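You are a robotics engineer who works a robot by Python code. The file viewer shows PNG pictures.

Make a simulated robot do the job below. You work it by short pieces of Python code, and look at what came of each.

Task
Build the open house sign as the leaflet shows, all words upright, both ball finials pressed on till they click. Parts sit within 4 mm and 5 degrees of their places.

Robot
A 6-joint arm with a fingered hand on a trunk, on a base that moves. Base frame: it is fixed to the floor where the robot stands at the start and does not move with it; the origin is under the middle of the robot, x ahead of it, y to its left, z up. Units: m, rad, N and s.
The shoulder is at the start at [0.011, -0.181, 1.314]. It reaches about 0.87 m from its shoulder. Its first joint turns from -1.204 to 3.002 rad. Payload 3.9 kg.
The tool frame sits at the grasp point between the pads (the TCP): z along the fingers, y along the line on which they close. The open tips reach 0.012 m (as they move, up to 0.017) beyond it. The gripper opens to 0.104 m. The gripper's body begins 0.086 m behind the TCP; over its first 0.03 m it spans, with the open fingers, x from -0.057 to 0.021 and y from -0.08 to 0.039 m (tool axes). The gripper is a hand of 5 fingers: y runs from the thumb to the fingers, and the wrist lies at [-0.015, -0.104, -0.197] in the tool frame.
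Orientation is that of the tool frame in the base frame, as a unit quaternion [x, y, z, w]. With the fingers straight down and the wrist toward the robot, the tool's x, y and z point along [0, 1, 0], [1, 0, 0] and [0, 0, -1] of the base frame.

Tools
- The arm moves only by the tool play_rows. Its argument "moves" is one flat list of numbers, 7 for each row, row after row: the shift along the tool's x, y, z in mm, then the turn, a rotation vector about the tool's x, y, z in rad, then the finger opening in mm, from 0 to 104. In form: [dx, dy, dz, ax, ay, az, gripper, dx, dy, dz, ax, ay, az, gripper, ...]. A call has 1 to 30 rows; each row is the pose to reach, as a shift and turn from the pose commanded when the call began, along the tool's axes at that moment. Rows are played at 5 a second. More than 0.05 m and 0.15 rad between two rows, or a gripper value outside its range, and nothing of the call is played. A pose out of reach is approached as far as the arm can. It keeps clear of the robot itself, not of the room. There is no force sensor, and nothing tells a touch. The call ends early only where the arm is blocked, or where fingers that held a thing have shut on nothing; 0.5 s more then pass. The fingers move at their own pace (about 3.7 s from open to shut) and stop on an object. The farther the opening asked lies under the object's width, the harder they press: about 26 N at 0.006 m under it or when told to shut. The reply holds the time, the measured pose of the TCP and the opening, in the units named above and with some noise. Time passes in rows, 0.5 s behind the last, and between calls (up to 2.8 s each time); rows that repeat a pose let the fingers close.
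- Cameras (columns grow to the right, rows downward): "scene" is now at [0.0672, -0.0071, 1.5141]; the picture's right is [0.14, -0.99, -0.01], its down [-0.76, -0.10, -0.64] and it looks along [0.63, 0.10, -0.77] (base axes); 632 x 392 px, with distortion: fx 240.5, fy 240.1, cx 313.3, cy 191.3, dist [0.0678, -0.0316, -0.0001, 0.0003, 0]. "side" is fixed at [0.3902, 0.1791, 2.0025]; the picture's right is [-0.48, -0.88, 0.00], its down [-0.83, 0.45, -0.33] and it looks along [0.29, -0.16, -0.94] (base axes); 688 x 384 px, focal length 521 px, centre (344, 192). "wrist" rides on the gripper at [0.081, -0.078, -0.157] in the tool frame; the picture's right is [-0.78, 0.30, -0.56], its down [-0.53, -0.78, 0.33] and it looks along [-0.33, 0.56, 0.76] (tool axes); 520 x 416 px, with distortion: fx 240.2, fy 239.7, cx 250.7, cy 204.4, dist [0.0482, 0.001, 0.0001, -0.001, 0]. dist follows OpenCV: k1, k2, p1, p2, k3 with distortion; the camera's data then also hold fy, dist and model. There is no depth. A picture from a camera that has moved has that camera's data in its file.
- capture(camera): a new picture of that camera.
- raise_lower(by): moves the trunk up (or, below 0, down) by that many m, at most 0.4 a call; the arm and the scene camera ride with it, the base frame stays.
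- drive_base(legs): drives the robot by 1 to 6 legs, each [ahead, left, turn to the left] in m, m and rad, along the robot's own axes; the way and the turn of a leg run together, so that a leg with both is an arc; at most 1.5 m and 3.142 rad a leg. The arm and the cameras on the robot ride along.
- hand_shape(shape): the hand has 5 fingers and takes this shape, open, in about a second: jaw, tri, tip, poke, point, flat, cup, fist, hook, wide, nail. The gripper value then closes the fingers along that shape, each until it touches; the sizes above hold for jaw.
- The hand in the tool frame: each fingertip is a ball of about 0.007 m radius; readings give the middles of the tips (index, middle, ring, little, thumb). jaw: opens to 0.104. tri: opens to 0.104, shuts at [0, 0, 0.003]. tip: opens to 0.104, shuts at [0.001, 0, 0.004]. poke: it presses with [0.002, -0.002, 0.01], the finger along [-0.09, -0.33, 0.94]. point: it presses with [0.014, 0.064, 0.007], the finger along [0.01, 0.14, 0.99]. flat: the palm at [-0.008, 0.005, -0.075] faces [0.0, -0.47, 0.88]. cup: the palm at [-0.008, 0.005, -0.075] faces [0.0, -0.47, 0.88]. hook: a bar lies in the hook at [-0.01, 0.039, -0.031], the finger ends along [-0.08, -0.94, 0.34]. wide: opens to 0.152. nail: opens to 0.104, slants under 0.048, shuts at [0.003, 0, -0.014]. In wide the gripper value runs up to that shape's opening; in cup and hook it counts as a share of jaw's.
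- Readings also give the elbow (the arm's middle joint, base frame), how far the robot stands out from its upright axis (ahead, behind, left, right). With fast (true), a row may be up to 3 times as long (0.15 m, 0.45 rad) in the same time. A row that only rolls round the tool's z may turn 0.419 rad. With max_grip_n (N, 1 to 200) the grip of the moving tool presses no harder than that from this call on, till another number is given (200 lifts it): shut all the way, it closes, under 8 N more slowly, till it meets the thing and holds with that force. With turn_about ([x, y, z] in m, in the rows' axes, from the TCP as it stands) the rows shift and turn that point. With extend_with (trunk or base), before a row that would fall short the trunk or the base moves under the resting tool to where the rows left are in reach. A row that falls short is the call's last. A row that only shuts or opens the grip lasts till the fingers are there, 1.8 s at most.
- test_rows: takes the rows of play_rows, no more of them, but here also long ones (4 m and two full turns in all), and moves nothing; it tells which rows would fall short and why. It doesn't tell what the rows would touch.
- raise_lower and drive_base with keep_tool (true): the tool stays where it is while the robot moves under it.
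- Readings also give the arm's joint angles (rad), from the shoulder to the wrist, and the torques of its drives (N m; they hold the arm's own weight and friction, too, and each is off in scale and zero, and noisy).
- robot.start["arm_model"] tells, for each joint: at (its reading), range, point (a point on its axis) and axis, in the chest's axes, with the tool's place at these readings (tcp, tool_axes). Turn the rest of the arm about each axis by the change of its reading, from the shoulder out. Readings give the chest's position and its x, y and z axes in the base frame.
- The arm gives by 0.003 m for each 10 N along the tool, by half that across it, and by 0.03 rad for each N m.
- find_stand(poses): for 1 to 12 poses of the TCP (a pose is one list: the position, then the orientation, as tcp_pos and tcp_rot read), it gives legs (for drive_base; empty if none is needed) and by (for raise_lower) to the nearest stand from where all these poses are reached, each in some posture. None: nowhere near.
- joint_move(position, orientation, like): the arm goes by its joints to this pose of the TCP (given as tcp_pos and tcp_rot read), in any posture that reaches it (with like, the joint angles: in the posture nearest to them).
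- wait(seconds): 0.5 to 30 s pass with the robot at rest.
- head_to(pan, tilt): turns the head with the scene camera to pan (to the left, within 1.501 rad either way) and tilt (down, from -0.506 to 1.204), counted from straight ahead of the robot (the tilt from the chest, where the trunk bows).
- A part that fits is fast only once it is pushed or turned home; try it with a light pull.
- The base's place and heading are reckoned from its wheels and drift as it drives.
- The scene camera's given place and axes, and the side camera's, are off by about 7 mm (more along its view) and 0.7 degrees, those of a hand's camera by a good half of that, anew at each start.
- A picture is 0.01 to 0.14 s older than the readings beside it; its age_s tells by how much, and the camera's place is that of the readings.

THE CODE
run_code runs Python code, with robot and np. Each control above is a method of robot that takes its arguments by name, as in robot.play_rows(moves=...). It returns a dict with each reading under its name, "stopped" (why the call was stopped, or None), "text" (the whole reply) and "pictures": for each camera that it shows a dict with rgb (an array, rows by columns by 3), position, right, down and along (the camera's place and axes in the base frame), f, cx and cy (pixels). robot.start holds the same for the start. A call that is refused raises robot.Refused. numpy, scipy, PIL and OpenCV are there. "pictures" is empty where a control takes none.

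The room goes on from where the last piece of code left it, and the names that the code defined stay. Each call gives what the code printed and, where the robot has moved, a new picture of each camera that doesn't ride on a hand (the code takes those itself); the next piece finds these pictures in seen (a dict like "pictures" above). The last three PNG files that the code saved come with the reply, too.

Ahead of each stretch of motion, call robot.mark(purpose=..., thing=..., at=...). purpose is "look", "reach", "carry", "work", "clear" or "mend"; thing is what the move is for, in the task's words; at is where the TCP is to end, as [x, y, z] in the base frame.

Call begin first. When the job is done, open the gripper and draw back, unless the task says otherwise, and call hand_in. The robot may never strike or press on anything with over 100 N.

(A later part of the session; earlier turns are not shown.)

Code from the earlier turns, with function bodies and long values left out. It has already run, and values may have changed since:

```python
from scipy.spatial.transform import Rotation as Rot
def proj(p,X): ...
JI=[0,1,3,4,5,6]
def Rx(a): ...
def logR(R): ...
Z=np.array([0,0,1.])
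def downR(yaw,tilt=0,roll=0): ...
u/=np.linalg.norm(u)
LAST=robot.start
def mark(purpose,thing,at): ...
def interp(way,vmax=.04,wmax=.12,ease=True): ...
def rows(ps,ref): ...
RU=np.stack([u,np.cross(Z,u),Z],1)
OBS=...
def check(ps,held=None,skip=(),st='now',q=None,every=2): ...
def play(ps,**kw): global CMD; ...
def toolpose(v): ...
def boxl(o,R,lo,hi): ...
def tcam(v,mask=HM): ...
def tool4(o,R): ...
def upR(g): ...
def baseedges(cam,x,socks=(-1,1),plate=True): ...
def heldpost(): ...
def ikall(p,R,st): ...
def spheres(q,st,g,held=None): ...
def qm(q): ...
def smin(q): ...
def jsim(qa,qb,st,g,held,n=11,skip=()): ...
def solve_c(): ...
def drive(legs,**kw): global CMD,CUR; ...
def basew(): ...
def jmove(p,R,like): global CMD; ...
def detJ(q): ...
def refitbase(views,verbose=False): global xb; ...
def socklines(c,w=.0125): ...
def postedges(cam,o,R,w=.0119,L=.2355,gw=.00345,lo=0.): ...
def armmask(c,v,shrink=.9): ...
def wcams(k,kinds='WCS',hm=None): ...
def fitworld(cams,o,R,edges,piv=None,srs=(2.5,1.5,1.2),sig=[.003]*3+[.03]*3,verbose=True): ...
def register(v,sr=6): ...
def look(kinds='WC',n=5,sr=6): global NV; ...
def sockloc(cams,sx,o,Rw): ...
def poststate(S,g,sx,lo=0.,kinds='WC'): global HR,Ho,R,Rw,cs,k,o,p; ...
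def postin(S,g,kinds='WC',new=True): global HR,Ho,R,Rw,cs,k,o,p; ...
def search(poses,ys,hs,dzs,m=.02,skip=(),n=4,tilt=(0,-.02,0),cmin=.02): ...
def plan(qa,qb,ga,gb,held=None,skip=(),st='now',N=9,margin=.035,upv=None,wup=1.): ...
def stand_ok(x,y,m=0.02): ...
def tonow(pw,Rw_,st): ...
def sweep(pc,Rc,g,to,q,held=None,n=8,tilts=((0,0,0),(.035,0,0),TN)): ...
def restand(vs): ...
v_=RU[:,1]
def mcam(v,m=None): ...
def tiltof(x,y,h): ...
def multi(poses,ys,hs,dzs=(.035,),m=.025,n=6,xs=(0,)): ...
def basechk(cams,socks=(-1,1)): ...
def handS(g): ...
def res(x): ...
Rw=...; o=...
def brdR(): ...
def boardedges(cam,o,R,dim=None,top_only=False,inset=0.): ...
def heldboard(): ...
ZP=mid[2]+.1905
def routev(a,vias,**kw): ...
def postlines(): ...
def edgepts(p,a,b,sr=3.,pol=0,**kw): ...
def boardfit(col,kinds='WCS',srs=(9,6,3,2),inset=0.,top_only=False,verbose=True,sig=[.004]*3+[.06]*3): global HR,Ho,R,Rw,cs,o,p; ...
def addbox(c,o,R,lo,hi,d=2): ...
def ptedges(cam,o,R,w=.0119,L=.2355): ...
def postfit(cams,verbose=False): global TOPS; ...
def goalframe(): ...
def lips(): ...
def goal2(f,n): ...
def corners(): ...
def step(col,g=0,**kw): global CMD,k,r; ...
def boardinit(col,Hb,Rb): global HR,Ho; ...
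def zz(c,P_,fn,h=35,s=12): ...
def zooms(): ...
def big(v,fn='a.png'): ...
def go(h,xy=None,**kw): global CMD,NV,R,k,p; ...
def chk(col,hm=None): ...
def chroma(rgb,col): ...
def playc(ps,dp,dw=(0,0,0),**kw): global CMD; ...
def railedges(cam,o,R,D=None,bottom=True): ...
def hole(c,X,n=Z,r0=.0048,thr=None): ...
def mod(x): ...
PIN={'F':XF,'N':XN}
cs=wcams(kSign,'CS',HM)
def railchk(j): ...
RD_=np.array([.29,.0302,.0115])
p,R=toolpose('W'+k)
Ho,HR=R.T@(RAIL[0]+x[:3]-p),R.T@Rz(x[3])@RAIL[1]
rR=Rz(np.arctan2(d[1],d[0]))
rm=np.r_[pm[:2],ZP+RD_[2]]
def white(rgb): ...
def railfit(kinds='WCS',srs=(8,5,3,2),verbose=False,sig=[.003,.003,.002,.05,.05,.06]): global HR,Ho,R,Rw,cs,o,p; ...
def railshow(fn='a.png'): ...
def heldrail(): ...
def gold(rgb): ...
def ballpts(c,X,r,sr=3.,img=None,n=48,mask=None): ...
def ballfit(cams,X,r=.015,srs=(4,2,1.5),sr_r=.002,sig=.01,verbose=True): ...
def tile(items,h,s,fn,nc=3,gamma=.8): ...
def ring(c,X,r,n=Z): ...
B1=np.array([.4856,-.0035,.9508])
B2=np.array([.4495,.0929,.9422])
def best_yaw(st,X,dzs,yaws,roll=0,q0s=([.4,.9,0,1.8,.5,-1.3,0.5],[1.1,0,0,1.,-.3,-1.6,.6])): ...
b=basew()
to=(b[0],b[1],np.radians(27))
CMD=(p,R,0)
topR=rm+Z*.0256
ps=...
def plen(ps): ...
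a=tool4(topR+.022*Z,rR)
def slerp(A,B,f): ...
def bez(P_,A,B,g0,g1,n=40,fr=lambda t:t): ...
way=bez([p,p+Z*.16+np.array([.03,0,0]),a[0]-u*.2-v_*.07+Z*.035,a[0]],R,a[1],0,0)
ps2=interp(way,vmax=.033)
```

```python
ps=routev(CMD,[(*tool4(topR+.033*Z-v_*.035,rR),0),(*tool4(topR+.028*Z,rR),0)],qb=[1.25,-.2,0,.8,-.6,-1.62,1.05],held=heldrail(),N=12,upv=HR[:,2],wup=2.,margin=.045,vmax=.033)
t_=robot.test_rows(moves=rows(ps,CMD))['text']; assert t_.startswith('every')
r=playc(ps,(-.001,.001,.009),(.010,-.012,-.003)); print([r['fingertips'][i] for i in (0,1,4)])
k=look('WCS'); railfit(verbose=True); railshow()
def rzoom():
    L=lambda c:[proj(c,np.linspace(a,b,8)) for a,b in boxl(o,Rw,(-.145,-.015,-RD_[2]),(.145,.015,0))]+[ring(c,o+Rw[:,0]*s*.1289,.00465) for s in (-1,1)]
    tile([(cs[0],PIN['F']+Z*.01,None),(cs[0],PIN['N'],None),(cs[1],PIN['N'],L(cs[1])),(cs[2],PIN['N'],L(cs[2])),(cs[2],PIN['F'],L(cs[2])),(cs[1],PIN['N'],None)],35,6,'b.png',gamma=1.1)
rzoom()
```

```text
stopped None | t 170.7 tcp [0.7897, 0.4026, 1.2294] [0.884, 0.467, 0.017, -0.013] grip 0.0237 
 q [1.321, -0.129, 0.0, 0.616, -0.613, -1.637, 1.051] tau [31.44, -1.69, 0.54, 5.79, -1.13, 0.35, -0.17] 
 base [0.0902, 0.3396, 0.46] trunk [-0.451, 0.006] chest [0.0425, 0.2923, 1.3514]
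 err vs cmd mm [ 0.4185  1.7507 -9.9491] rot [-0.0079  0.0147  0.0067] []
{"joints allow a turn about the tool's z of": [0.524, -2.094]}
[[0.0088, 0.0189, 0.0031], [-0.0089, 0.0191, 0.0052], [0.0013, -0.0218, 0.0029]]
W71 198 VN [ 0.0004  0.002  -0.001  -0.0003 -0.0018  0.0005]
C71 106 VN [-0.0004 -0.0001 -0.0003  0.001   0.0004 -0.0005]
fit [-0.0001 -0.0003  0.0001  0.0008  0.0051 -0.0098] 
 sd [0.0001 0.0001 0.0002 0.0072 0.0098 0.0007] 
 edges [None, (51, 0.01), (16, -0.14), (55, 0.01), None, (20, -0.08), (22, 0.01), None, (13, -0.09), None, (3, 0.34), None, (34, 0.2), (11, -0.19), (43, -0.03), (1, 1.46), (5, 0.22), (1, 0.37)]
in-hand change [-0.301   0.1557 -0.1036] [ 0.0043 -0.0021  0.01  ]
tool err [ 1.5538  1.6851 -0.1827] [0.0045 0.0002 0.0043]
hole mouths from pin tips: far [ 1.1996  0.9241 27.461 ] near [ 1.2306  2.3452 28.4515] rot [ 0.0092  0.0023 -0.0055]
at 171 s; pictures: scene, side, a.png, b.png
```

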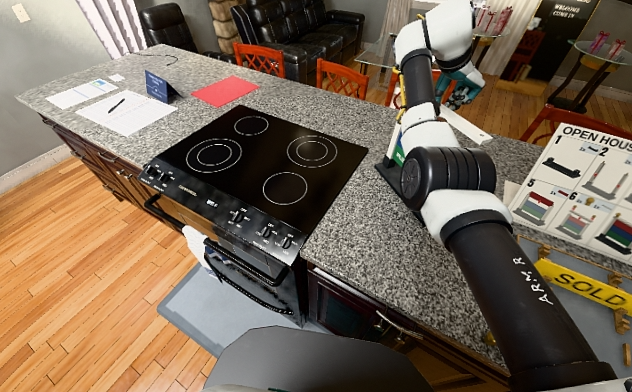

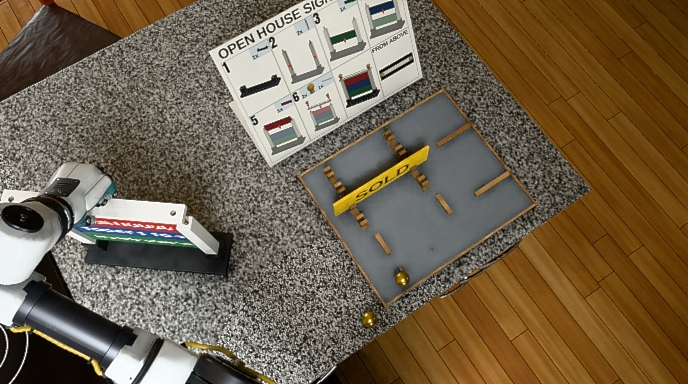

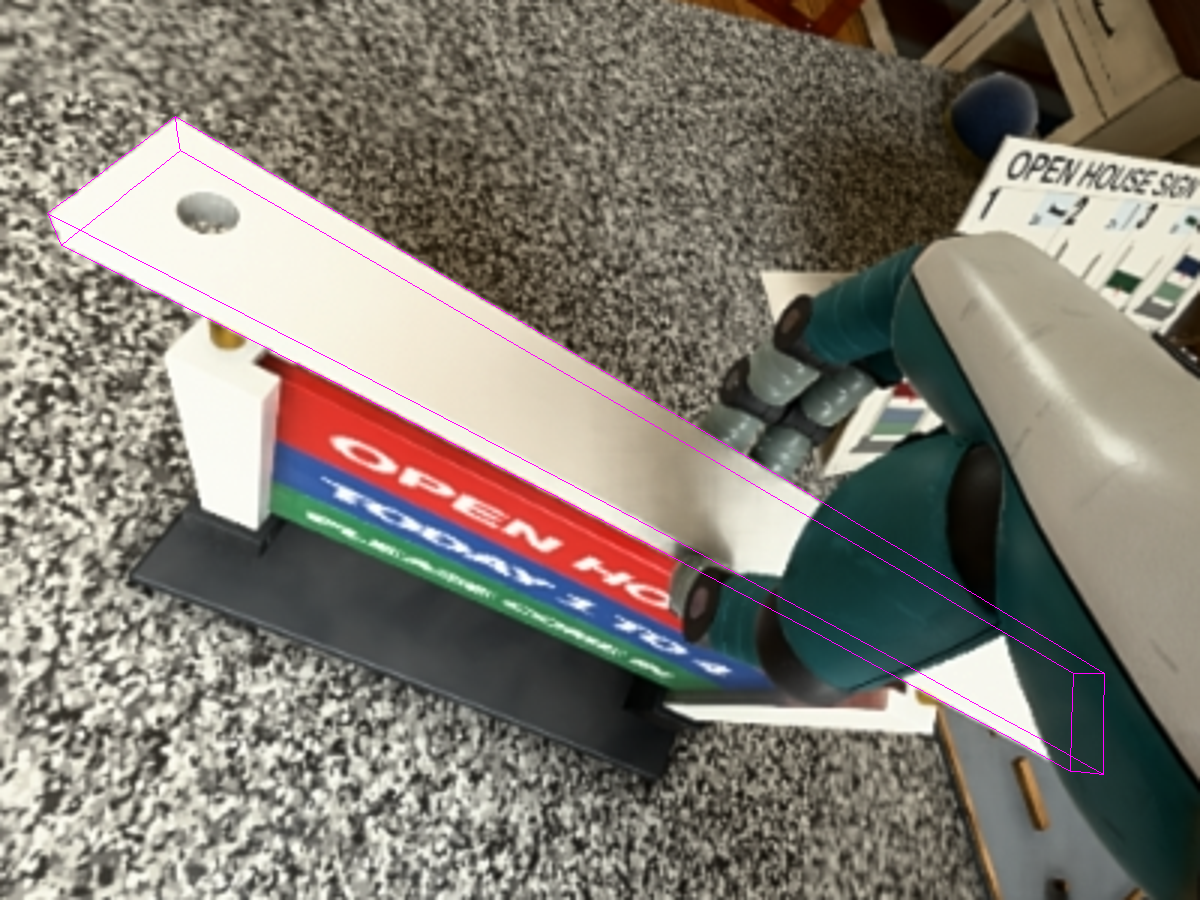

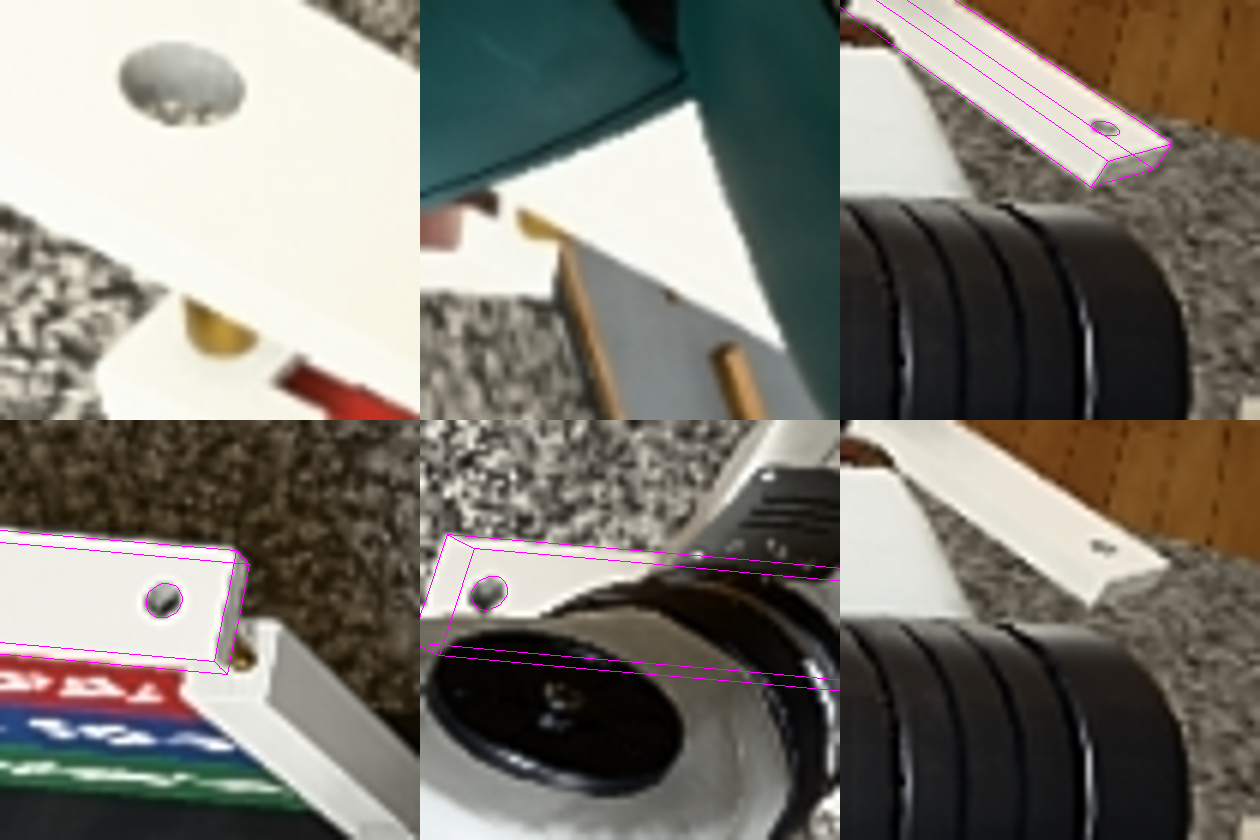

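```python
CMD=(p,R,0)
ps=[(*tool4(topR+Z*x/1000,rR),0) for x in (23,14,6,1.5)]
r=play(ps); print([r['fingertips'][i] for i in (0,1,4)])
k=look('WCS'); railfit(srs=(5,3,2)); rzoom()
```

```text
stopped None | t 171.9 tcp [0.7911, 0.3997, 1.2067] [0.883, 0.469, 0.022, -0.009] grip 0.0241 
 q [1.257, -0.129, 0.0, 0.661, -0.628, -1.607, 1.052] tau [30.72, -1.32, 0.52, 6.09, -1.23, 0.39, -0.09] 
 base [0.0902, 0.3396, 0.46] trunk [-0.451, 0.006] chest [0.0425, 0.2923, 1.3514]
 err vs cmd mm [ 0.7243 -0.4945  2.9344] rot [ 0.0005 -0.0049 -0.002 ] []
{"joints allow a turn about the tool's z of": [0.524, -2.269]}
[[0.0088, 0.0189, 0.0031], [-0.0083, 0.0176, 0.0052], [0.0013, -0.0218, 0.0029]]
W72 183 VN [ 0.0008  0.0008 -0.001   0.0009  0.0011 -0.0007]
C72 106 VN [-0.0002 -0.0001 -0.0003  0.0011  0.0003 -0.0004]
in-hand change [0.268  0.3891 0.3075] [ 0.0004 -0.0102  0.0239]
tool err [ 0.6195 -1.4749  3.5767] [-0.0058 -0.0021 -0.0011]
hole mouths from pin tips: far [ 0.7514 -5.1295  3.5909] near [0.8607 1.3169 6.0486] rot [-0.0043  0.0081 -0.025 ]
at 172 s; pictures: scene, side, b.png
```

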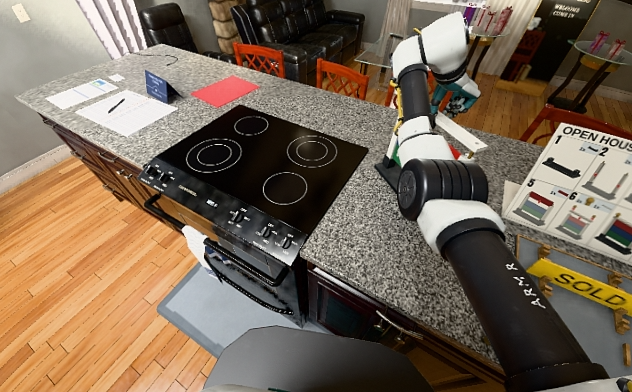

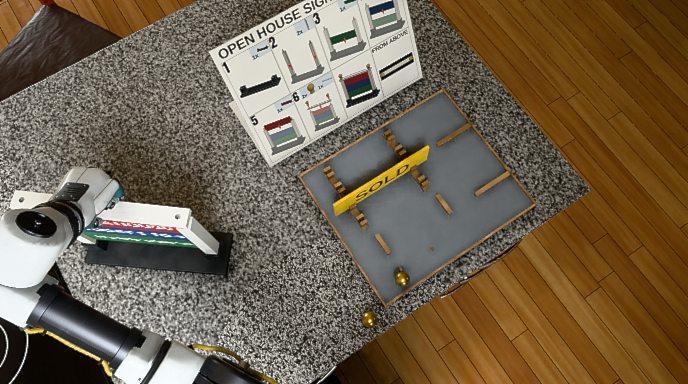

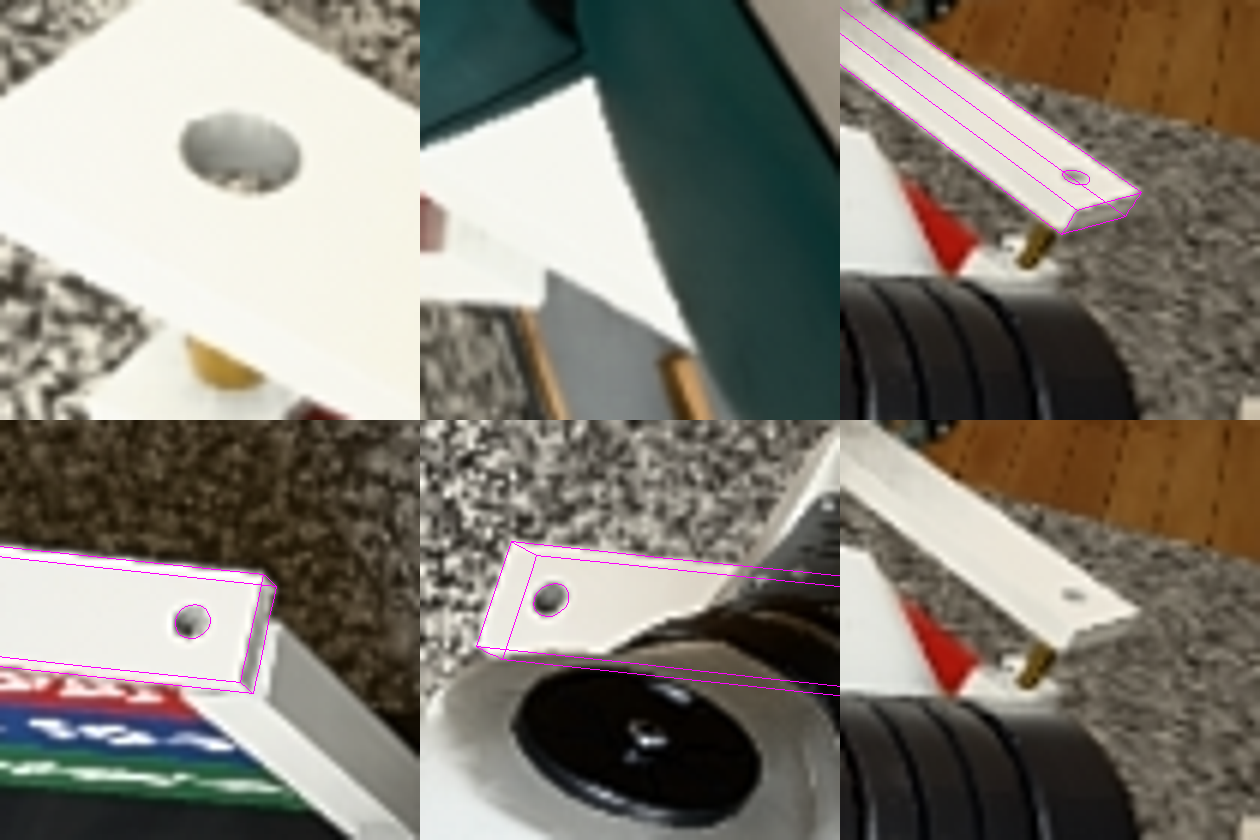

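```python
CMD=(p,R,0)
ps=[(*tool4(topR+Z*x/1000,rR),0) for x in (3.5,1,-2,-5.5)]
r=play(ps); print([r['fingertips'][i] for i in (0,1,4)])
k=look('WCS'); railfit(srs=(6,3,2)); rzoom()
```

```text
stopped None | t 173.1 tcp [0.7904, 0.4002, 1.1976] [0.878, 0.477, 0.024, -0.013] grip 0.0249 
 q [1.218, -0.127, 0.0, 0.717, -0.616, -1.606, 1.03] tau [30.35, -1.54, 0.63, 6.23, -1.22, 0.31, -0.16] 
 base [0.0902, 0.3396, 0.46] trunk [-0.451, 0.006] chest [0.0425, 0.2923, 1.3514]
 err vs cmd mm [0.4525 0.007  0.5493] rot [ 0.0016  0.002  -0.0069] []
{"joints allow a turn about the tool's z of": [0.524, -2.269]}
[[0.0097, 0.0179, 0.0041], [-0.0083, 0.0176, 0.0052], [-0.0003, -0.0227, 0.0034]]
W73 190 VN [ 0.0006  0.0009 -0.0018  0.0009 -0.0006  0.0007]
C73 109 VN [-0.0002 -0.0001 -0.0003  0.0011  0.0004 -0.0004]
in-hand change [-0.2436 -0.5696 -0.4234] [ 0.0028  0.014  -0.0145]
tool err [0.2557 0.125  1.4085] [ 0.0017 -0.0025 -0.0047]
hole mouths from pin tips: far [ 0.1291  2.0125 -1.7029] near [ 0.2082 -0.5537 -5.5662] rot [ 0.004  -0.0165  0.01  ]
at 173 s; pictures: scene, side, b.png
```

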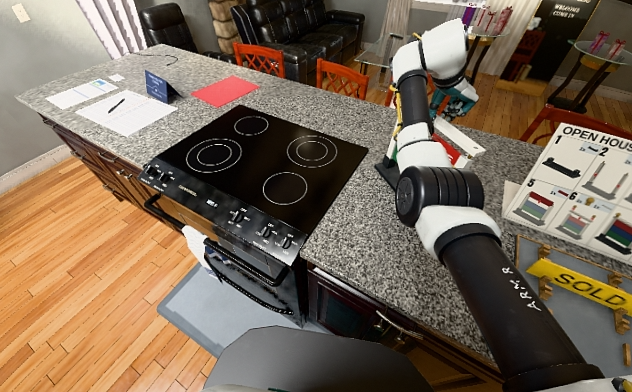

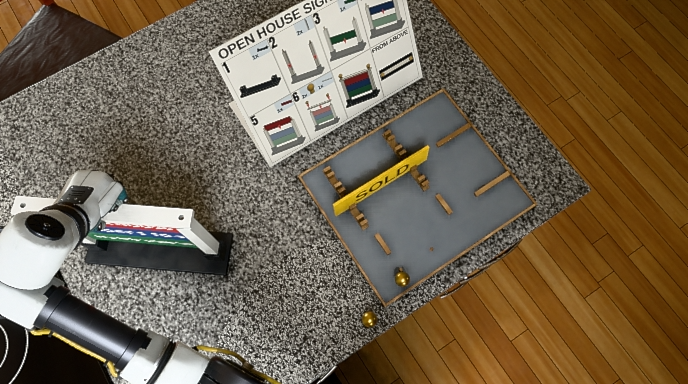

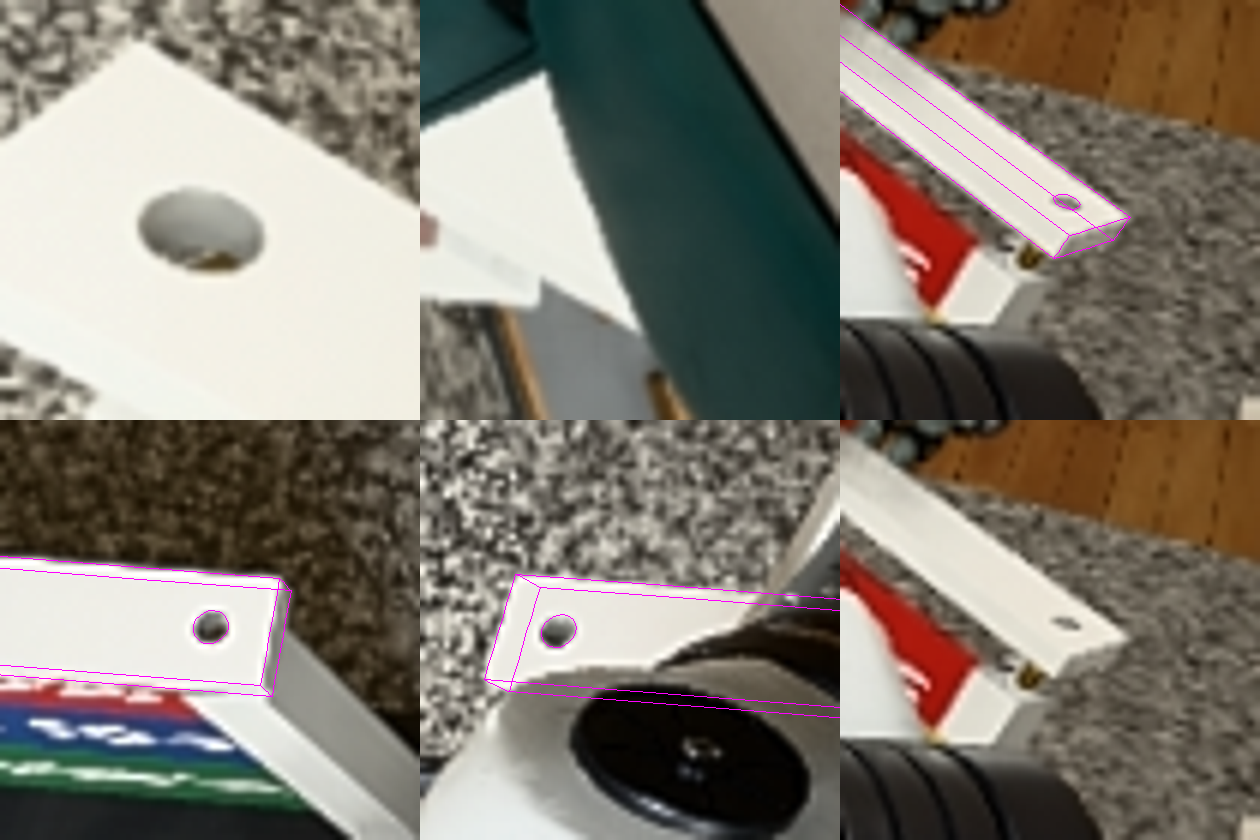

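```python
CMD=(p,R,0)
ps=[(*tool4(topR+Z*x/1000,rR),0) for x in (-5,-8.5,-13)]
r=play(ps); print([r['fingertips'][i] for i in (0,1,4)])
k=look('WCS'); railfit(srs=(6,3,2)); rzoom()
```

```text
stopped None | t 174.7 tcp [0.7918, 0.3992, 1.1917] [0.88, 0.474, 0.02, -0.009] grip 0.0229 
 q [1.22, -0.129, 0.0, 0.686, -0.63, -1.593, 1.051] tau [30.77, -0.96, 0.41, 5.82, -1.14, 0.34, -0.16] 
 base [0.0902, 0.3396, 0.46] trunk [-0.451, 0.006] chest [0.0425, 0.2923, 1.3514]
 err vs cmd mm [ 1.2546 -0.8762  2.5412] rot [ 0.0037 -0.0006  0.0005] []
{"joints allow a turn about the tool's z of": [0.524, -2.094]}
[[0.008, 0.0187, 0.004], [-0.0083, 0.0176, 0.0052], [-0.001, -0.0211, 0.003]]
W74 193 VN [ 0.001   0.0011 -0.0022  0.0003  0.0002  0.0022]
C74 113 VN [-0.0002 -0.     -0.0003  0.0011  0.0003 -0.0004]
in-hand change [-0.3043  0.2265  0.5428] [-0.0089 -0.023  -0.0084]
tool err [ 0.2965 -0.1367  1.926 ] [-0.0018 -0.0042 -0.0009]
hole mouths from pin tips: far [ -0.2429   0.3957 -14.1993] near [-0.1609 -1.3904 -8.9673] rot [-0.0113  0.0187  0.007 ]
at 175 s; pictures: scene, side, b.png
```

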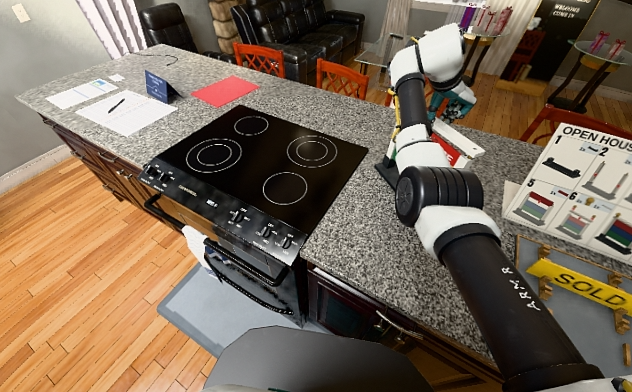

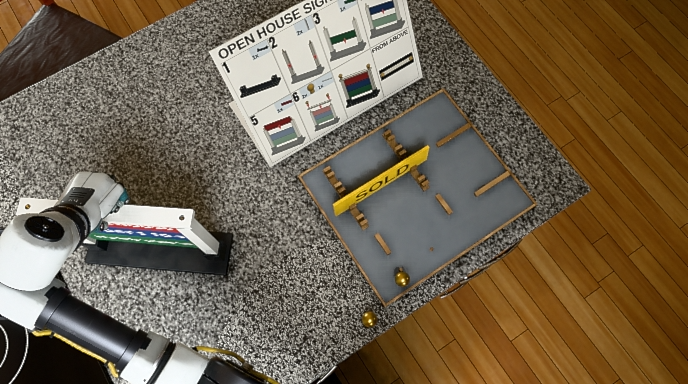

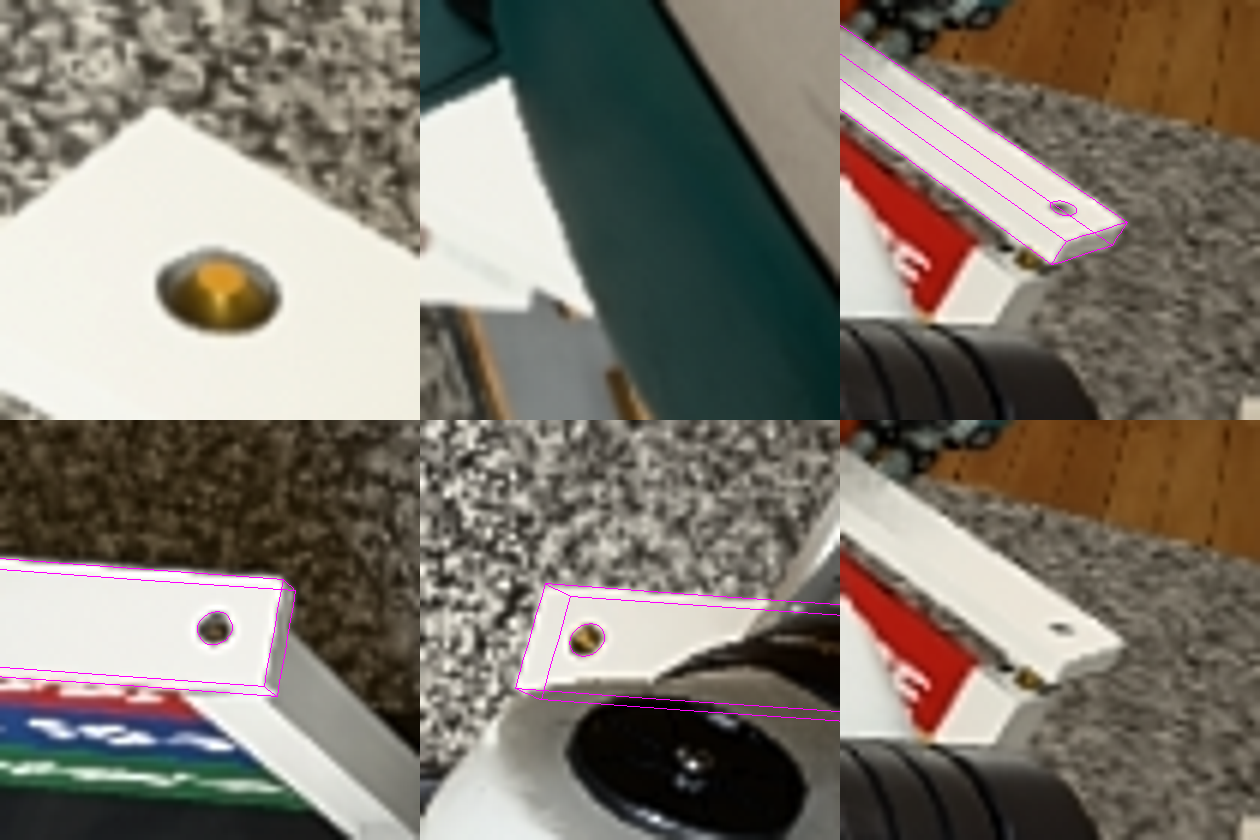

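```python
CMD=(p,R,0)
Rh=slerp(Rw,rR,.6)
ps=[(*tool4(topR+Z*x/1000,Rh),0) for x in (-16,-22,-26.5)]
r=play(ps); print([r['fingertips'][i] for i in (0,1,4)])
k=look('WCS'); railfit(srs=(4,3,2)); rzoom(); big('W'+k)
```

```text
stopped None | t 175.5 tcp [0.7921, 0.401, 1.1749] [0.881, 0.473, 0.023, -0.012] grip 0.0228 
 q [1.19, -0.127, 0.0, 0.7, -0.625, -1.576, 1.061] tau [29.87, -1.68, 0.44, 5.96, -1.15, 0.29, -0.17] 
 base [0.0902, 0.3396, 0.46] trunk [-0.451, 0.006] chest [0.0425, 0.2922, 1.3514]
 err vs cmd mm [ 1.5798  0.5511 -1.2968] rot [-0.0037  0.0016  0.003 ] []
{"joints allow a turn about the tool's z of": [0.524, -2.269]}
[[0.008, 0.0187, 0.004], [-0.0083, 0.0176, 0.0052], [-0.001, -0.0211, 0.003]]
W75 194 VN [ 0.0014  0.0005 -0.0023  0.0004 -0.0002  0.    ]
C75 115 VN [-0.0001  0.     -0.0003  0.0012  0.0003 -0.0003]
in-hand change [-0.1371 -0.0517 -0.1178] [ 0.0005  0.0104 -0.0034]
tool err [ 0.0684 -0.9259  0.6127] [-0.002   0.0033  0.0026]
hole mouths from pin tips: far [ -0.1002   0.1954 -25.9967] near [ -0.0592  -2.0806 -25.4823] rot [-0.0062  0.0004  0.0088]
at 176 s; pictures: scene, side, b.png, a.png
```

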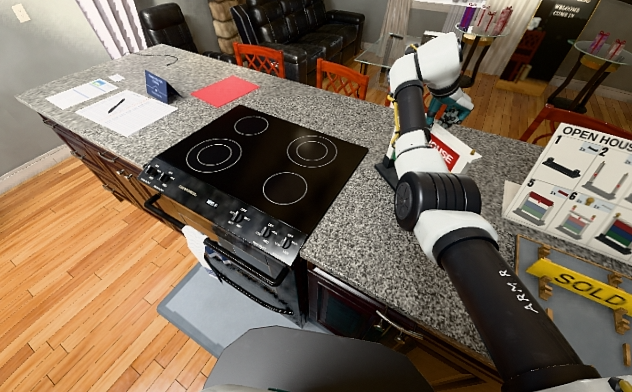

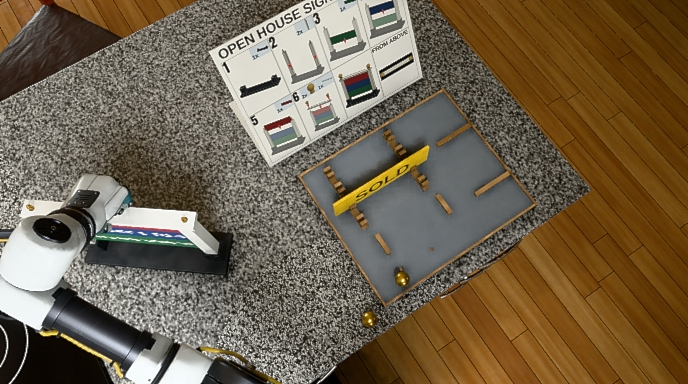

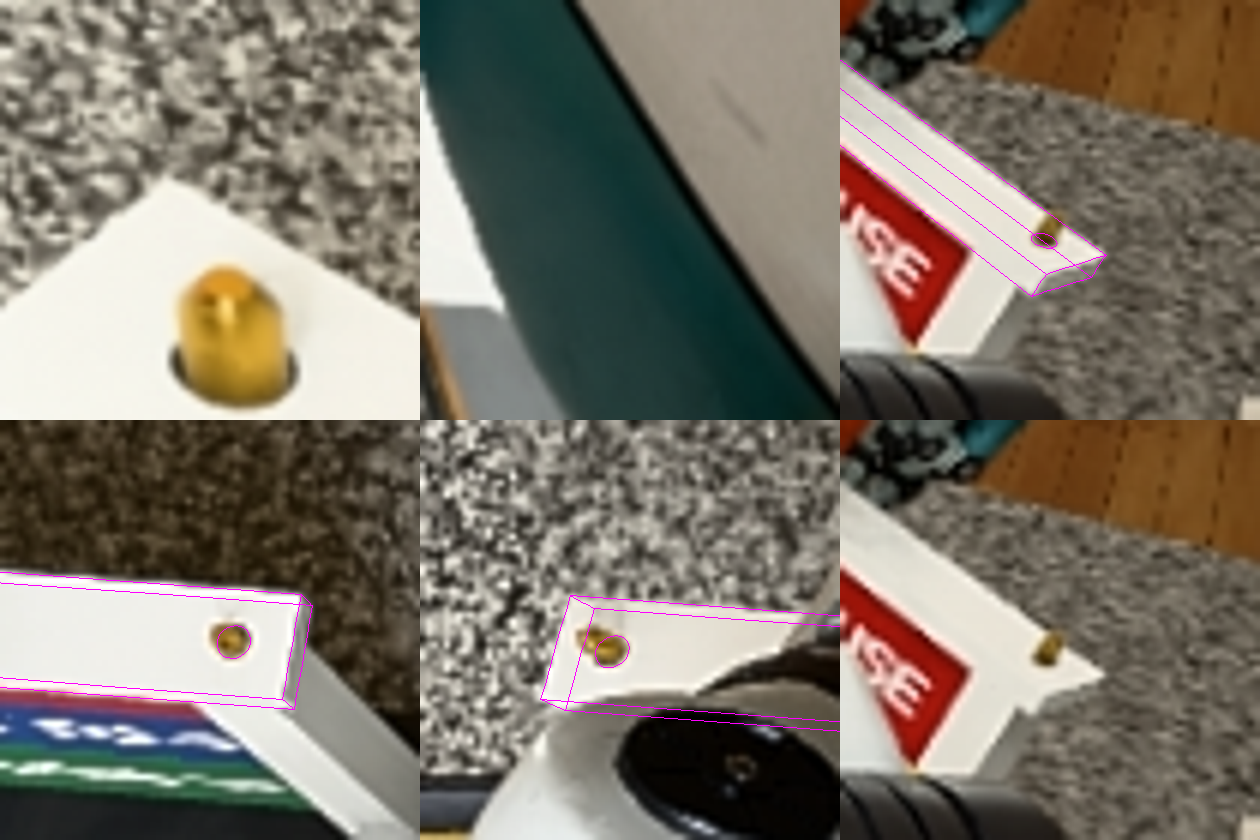

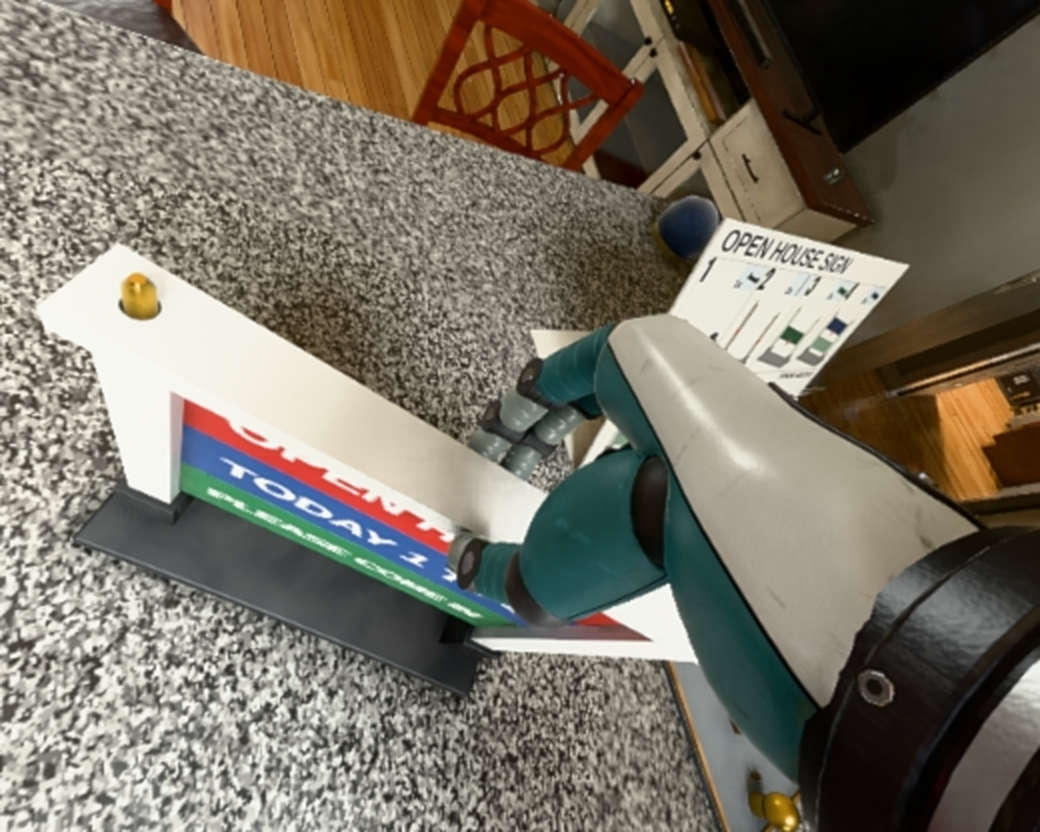

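```python
OBS['srail']=(rm-Z*.006,rR,np.array([.145,.015,.006]))
ZR=ZP+RD_[2]; HB=.028
FIN={n:np.r_[PIN[n][:2],ZR+HB] for n in 'FN'}
for roll in (-20,-25,-30):
    for n,X,dzs,yaws in (('b2',B2,(0,.05),range(-70,-29,10)),('b1',B1,(0,.05),range(-80,-39,10)),('N',FIN['N'],(0,.04),range(-20,41,15)),('F',FIN['F'],(0,.04),range(10,51,10))):
        s=f'r{roll} {n}'
        for yw in yaws:
            sc,_,q=best_yaw('now',X+Z*.003,dzs,[yw],roll,q0s=([.2,.5,0,2.,0,-1.3,1.],) if n[0]=='b' else ([1.1,0,0,1.,-.3,-1.6,.6],)); s+=f' | y{yw} {sc:.2f} {np.round(q[JI],1).tolist() if sc>0 else ""}'
        print(s)
```

```text
r-20 b2 | y-70 0.19 [-0.3, -0.1, 2.2, -1.1, -1.8, 1.3] | y-60 0.28 [-0.4, -0.1, 2.2, -1.1, -1.7, 1.2] | y-50 0.21 [-0.5, -0.0, 2.3, -1.0, -1.5, 1.2] | y-40 0.14 [-0.6, 0.0, 2.4, -0.9, -1.4, 1.1] | y-30 0.09 [-0.7, 0.1, 2.4, -0.8, -1.3, 1.1]
r-20 b1 | y-80 -0.05  | y-70 -0.01  | y-60 0.10 [-0.5, 0.6, 2.3, -0.5, -1.9, 1.7] | y-50 0.12 [-0.8, 0.9, 2.4, -0.3, -1.8, 1.9] | y-40 -0.02 
r-20 N | y-20 0.28 [0.8, -0.1, 1.7, -0.8, -1.7, 0.4] | y-5 0.33 [0.8, -0.0, 1.8, -0.5, -1.7, 0.2] | y10 0.29 [0.7, 0.1, 1.9, -0.2, -1.7, 0.1] | y25 0.30 [0.7, 0.3, 2.0, 0.2, -1.7, 0.1] | y40 0.38 [0.7, 0.5, 2.0, 0.6, -1.6, 0.0]
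r-20 F | y10 0.24 [1.3, -0.2, 0.5, -0.5, -1.0, 0.5] | y20 0.28 [1.3, -0.1, 0.6, -0.3, -1.0, 0.2] | y30 0.32 [1.3, -0.1, 0.7, -0.0, -1.0, -0.0] | y40 0.28 [1.3, -0.0, 0.6, 0.2, -1.0, -0.2] | y50 0.07 [1.5, 0.0, 0.4, 0.4, -1.0, -0.5]
r-25 b2 | y-70 0.26 [-0.3, -0.1, 2.1, -1.2, -1.7, 1.4] | y-60 0.30 [-0.4, -0.1, 2.2, -1.2, -1.6, 1.3] | y-50 0.25 [-0.5, -0.1, 2.3, -1.1, -1.4, 1.2] | y-40 0.19 [-0.6, -0.0, 2.3, -1.0, -1.3, 1.2] | y-30 0.14 [-0.7, 0.1, 2.4, -0.9, -1.2, 1.2]
r-25 b1 | y-80 -0.03  | y-70 0.04 [-0.4, 0.4, 2.2, -0.7, -2.0, 1.6] | y-60 0.17 [-0.5, 0.5, 2.2, -0.7, -1.8, 1.6] | y-50 0.21 [-0.7, 0.7, 2.3, -0.6, -1.7, 1.7] | y-40 -0.00 
r-25 N | y-20 0.25 [0.8, -0.2, 1.7, -0.9, -1.6, 0.4] | y-5 0.34 [0.7, -0.1, 1.9, -0.5, -1.6, 0.2] | y10 0.38 [0.7, 0.1, 2.0, -0.2, -1.6, 0.1] | y25 0.40 [0.6, 0.3, 2.0, 0.3, -1.6, 0.1] | y40 0.50 [0.6, 0.5, 2.0, 0.7, -1.5, 0.1]
r-25 F | y10 0.23 [1.2, -0.2, 0.7, -0.5, -0.9, 0.5] | y20 0.27 [1.2, -0.1, 0.8, -0.3, -1.0, 0.2] | y30 0.32 [1.2, -0.1, 0.8, -0.0, -1.0, -0.0] | y40 0.38 [1.2, -0.0, 0.8, 0.2, -1.0, -0.2] | y50 0.28 [1.3, 0.0, 0.7, 0.5, -1.0, -0.5]
r-30 b2 | y-70 0.29 [-0.3, -0.1, 2.1, -1.3, -1.7, 1.4] | y-60 0.27 [-0.4, -0.1, 2.1, -1.3, -1.5, 1.4] | y-50 0.29 [-0.5, -0.1, 2.2, -1.2, -1.3, 1.3] | y-40 0.24 [-0.6, -0.1, 2.3, -1.2, -1.2, 1.3] | y-30 0.19 [-0.7, 0.1, 2.3, -1.1, -1.1, 1.3]
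r-30 b1 | y-80 -0.01  | y-70 0.10 [-0.4, 0.4, 2.1, -0.9, -1.9, 1.5] | y-60 0.23 [-0.5, 0.4, 2.2, -0.8, -1.8, 1.6] | y-50 0.26 [-0.7, 0.6, 2.3, -0.7, -1.7, 1.6] | y-40 0.22 [-0.9, 0.8, 2.3, -0.7, -1.6, 1.8]
r-30 N | y-20 0.22 [0.7, -0.2, 1.7, -0.9, -1.4, 0.4] | y-5 0.32 [0.7, -0.1, 1.9, -0.6, -1.5, 0.2] | y10 0.49 [0.6, 0.1, 2.0, -0.2, -1.5, 0.2] | y25 0.43 [0.6, 0.3, 2.1, 0.2, -1.5, 0.2] | y40 0.46 [0.5, 0.6, 2.1, 0.7, -1.3, 0.1]
r-30 F | y10 0.22 [1.2, -0.2, 0.8, -0.6, -0.9, 0.5] | y20 0.26 [1.1, -0.1, 0.9, -0.3, -0.9, 0.2] | y30 0.32 [1.1, -0.1, 0.9, -0.0, -0.9, -0.0] | y40 0.38 [1.2, -0.0, 0.9, 0.2, -1.0, -0.2] | y50 0.38 [1.2, 0.0, 0.8, 0.5, -1.0, -0.5]
at 176 s; pictures: none, as the robot has not moved
```

```python
CMD=(p,R,0); up1=p+Z*.035+v_*.001
mark('clear','cap rail',up1)
r=play([(p-Z*.0008,R,0),(p-Z*.0008,R,44),(p+Z*.006,R,44),(p+Z*.02,R,44),(up1,R,44)])
k=look('WCS'); p,R=toolpose('W'+k); CMD=(p,R,44); big('W'+k)
Rb2=downR(np.radians(-60))@Rx(np.radians(-22)); BO=np.array([0,-.0015,.0045])
g2=B2-Rb2@BO; ap=-Rb2[:,2]*.5+Z*.5; ap/=np.linalg.norm(ap)
ps=routev(CMD,[(g2+ap*.07,Rb2,46),(g2+ap*.045,Rb2,46)],qb=[-.4,-.1,0,2.2,-1.1,-1.7,1.2],N=14,margin=.05); print(len(ps)); q=check(ps)
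print(robot.test_rows(moves=rows(ps+[(g2,Rb2,46)],CMD))['text'])
```

```text
stopped None | t 178.4 tcp [0.7925, 0.4001, 1.21] [0.881, 0.473, 0.024, -0.012] grip 0.0448 
 q [1.255, -0.127, 0.0, 0.681, -0.62, -1.614, 1.04] tau [30.02, -1.7, 0.44, 5.91, -1.16, 0.34, -0.13] 
 base [0.0902, 0.3396, 0.46] trunk [-0.451, 0.006] chest [0.0424, 0.2923, 1.3514]
 err vs cmd mm [ 2.0317 -0.4533 -1.81  ] rot [ 0.0011 -0.0004  0.0004] []
{"joints allow a turn about the tool's z of": [0.524, -2.094]}
W76 214 VN [ 0.0006  0.0003 -0.0015  0.0008  0.0001  0.0004]
C76 122 VN [-0.0001  0.0001 -0.0004  0.0013  0.0003 -0.0003]
26
0 [0.797 0.405 1.212] [ 1.2  -0.14  0.81 -0.66 -1.63  1.02] err 0.0000 clear 0.024 srail 4
2 [0.807 0.402 1.224] [ 1.08 -0.17  0.98 -0.8  -1.5   1.05] err 0.0000 clear 0.030 srail 4
4 [0.806 0.395 1.238] [ 0.93 -0.19  1.18 -0.96 -1.34  1.1 ] err 0.0000 clear 0.039 srail 4
6 [0.788 0.381 1.251] [ 0.76 -0.22  1.38 -1.13 -1.14  1.15] err 0.0000 clear 0.048 srail 4
8 [0.748 0.358 1.257] [ 0.53 -0.25  1.61 -1.31 -0.91  1.21] err 0.0000 clear 0.050 srail 4
10 [0.684 0.323 1.246] [ 0.25 -0.25  1.86 -1.51 -0.7   1.26] err 0.0000 clear 0.051 srail 4
12 [0.638 0.279 1.2  ] [ 0.05 -0.25  1.97 -1.59 -0.73  1.24] err 0.0000 clear 0.059 srail 0
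14 [0.619 0.24  1.148] [ 0.01 -0.25  1.96 -1.56 -0.93  1.19] err 0.0000 clear 0.076 srail 0
16 [0.605 0.213 1.108] [ 0.04 -0.23  1.92 -1.49 -1.17  1.13] err 0.0000 clear 0.109 srail 5
18 [0.588 0.194 1.075] [ 0.09 -0.21  1.88 -1.4  -1.42  1.07] err 0.0000 clear 0.117 counter 18
20 [0.558 0.175 1.046] [ 0.11 -0.17  1.87 -1.3  -1.67  1.04] err 0.0000 clear 0.109 counter 4
22 [0.494 0.139 1.023] [-0.08 -0.16  2.07 -1.22 -1.73  1.09] err 0.0000 clear 0.065 ball2 4
24 [0.444 0.103 1.007] [-0.35 -0.16  2.24 -1.18 -1.6   1.2 ] err 0.0000 clear 0.027 ball2 4
25 [0.445 0.101 0.991] [-0.37 -0.13  2.2  -1.16 -1.59  1.26] err 0.0000 clear 0.014 ball2 4
would fall short: row 10, 11, 12, 13, 14, 15, 16, 17, 18, 19, 20, 21, 22, 23, 24, 25, 26, 27 (row 10: the arm would meet the robot's body; short by 0.034 m and 0.122 rad; the last pose is in reach with the trunk moved by -0.4 m; with extend_with the robot looks for a place from which the rows are in reach)
fingertips at the last pose, as now bent (base frame): [[0.465, 0.07, 0.957], [0.451, 0.061, 0.957], [0.409, 0.102, 0.999], [0.398, 0.099, 1.004], [0.43, 0.114, 0.935]]
at 178 s; pictures: scene, side, a.png
```

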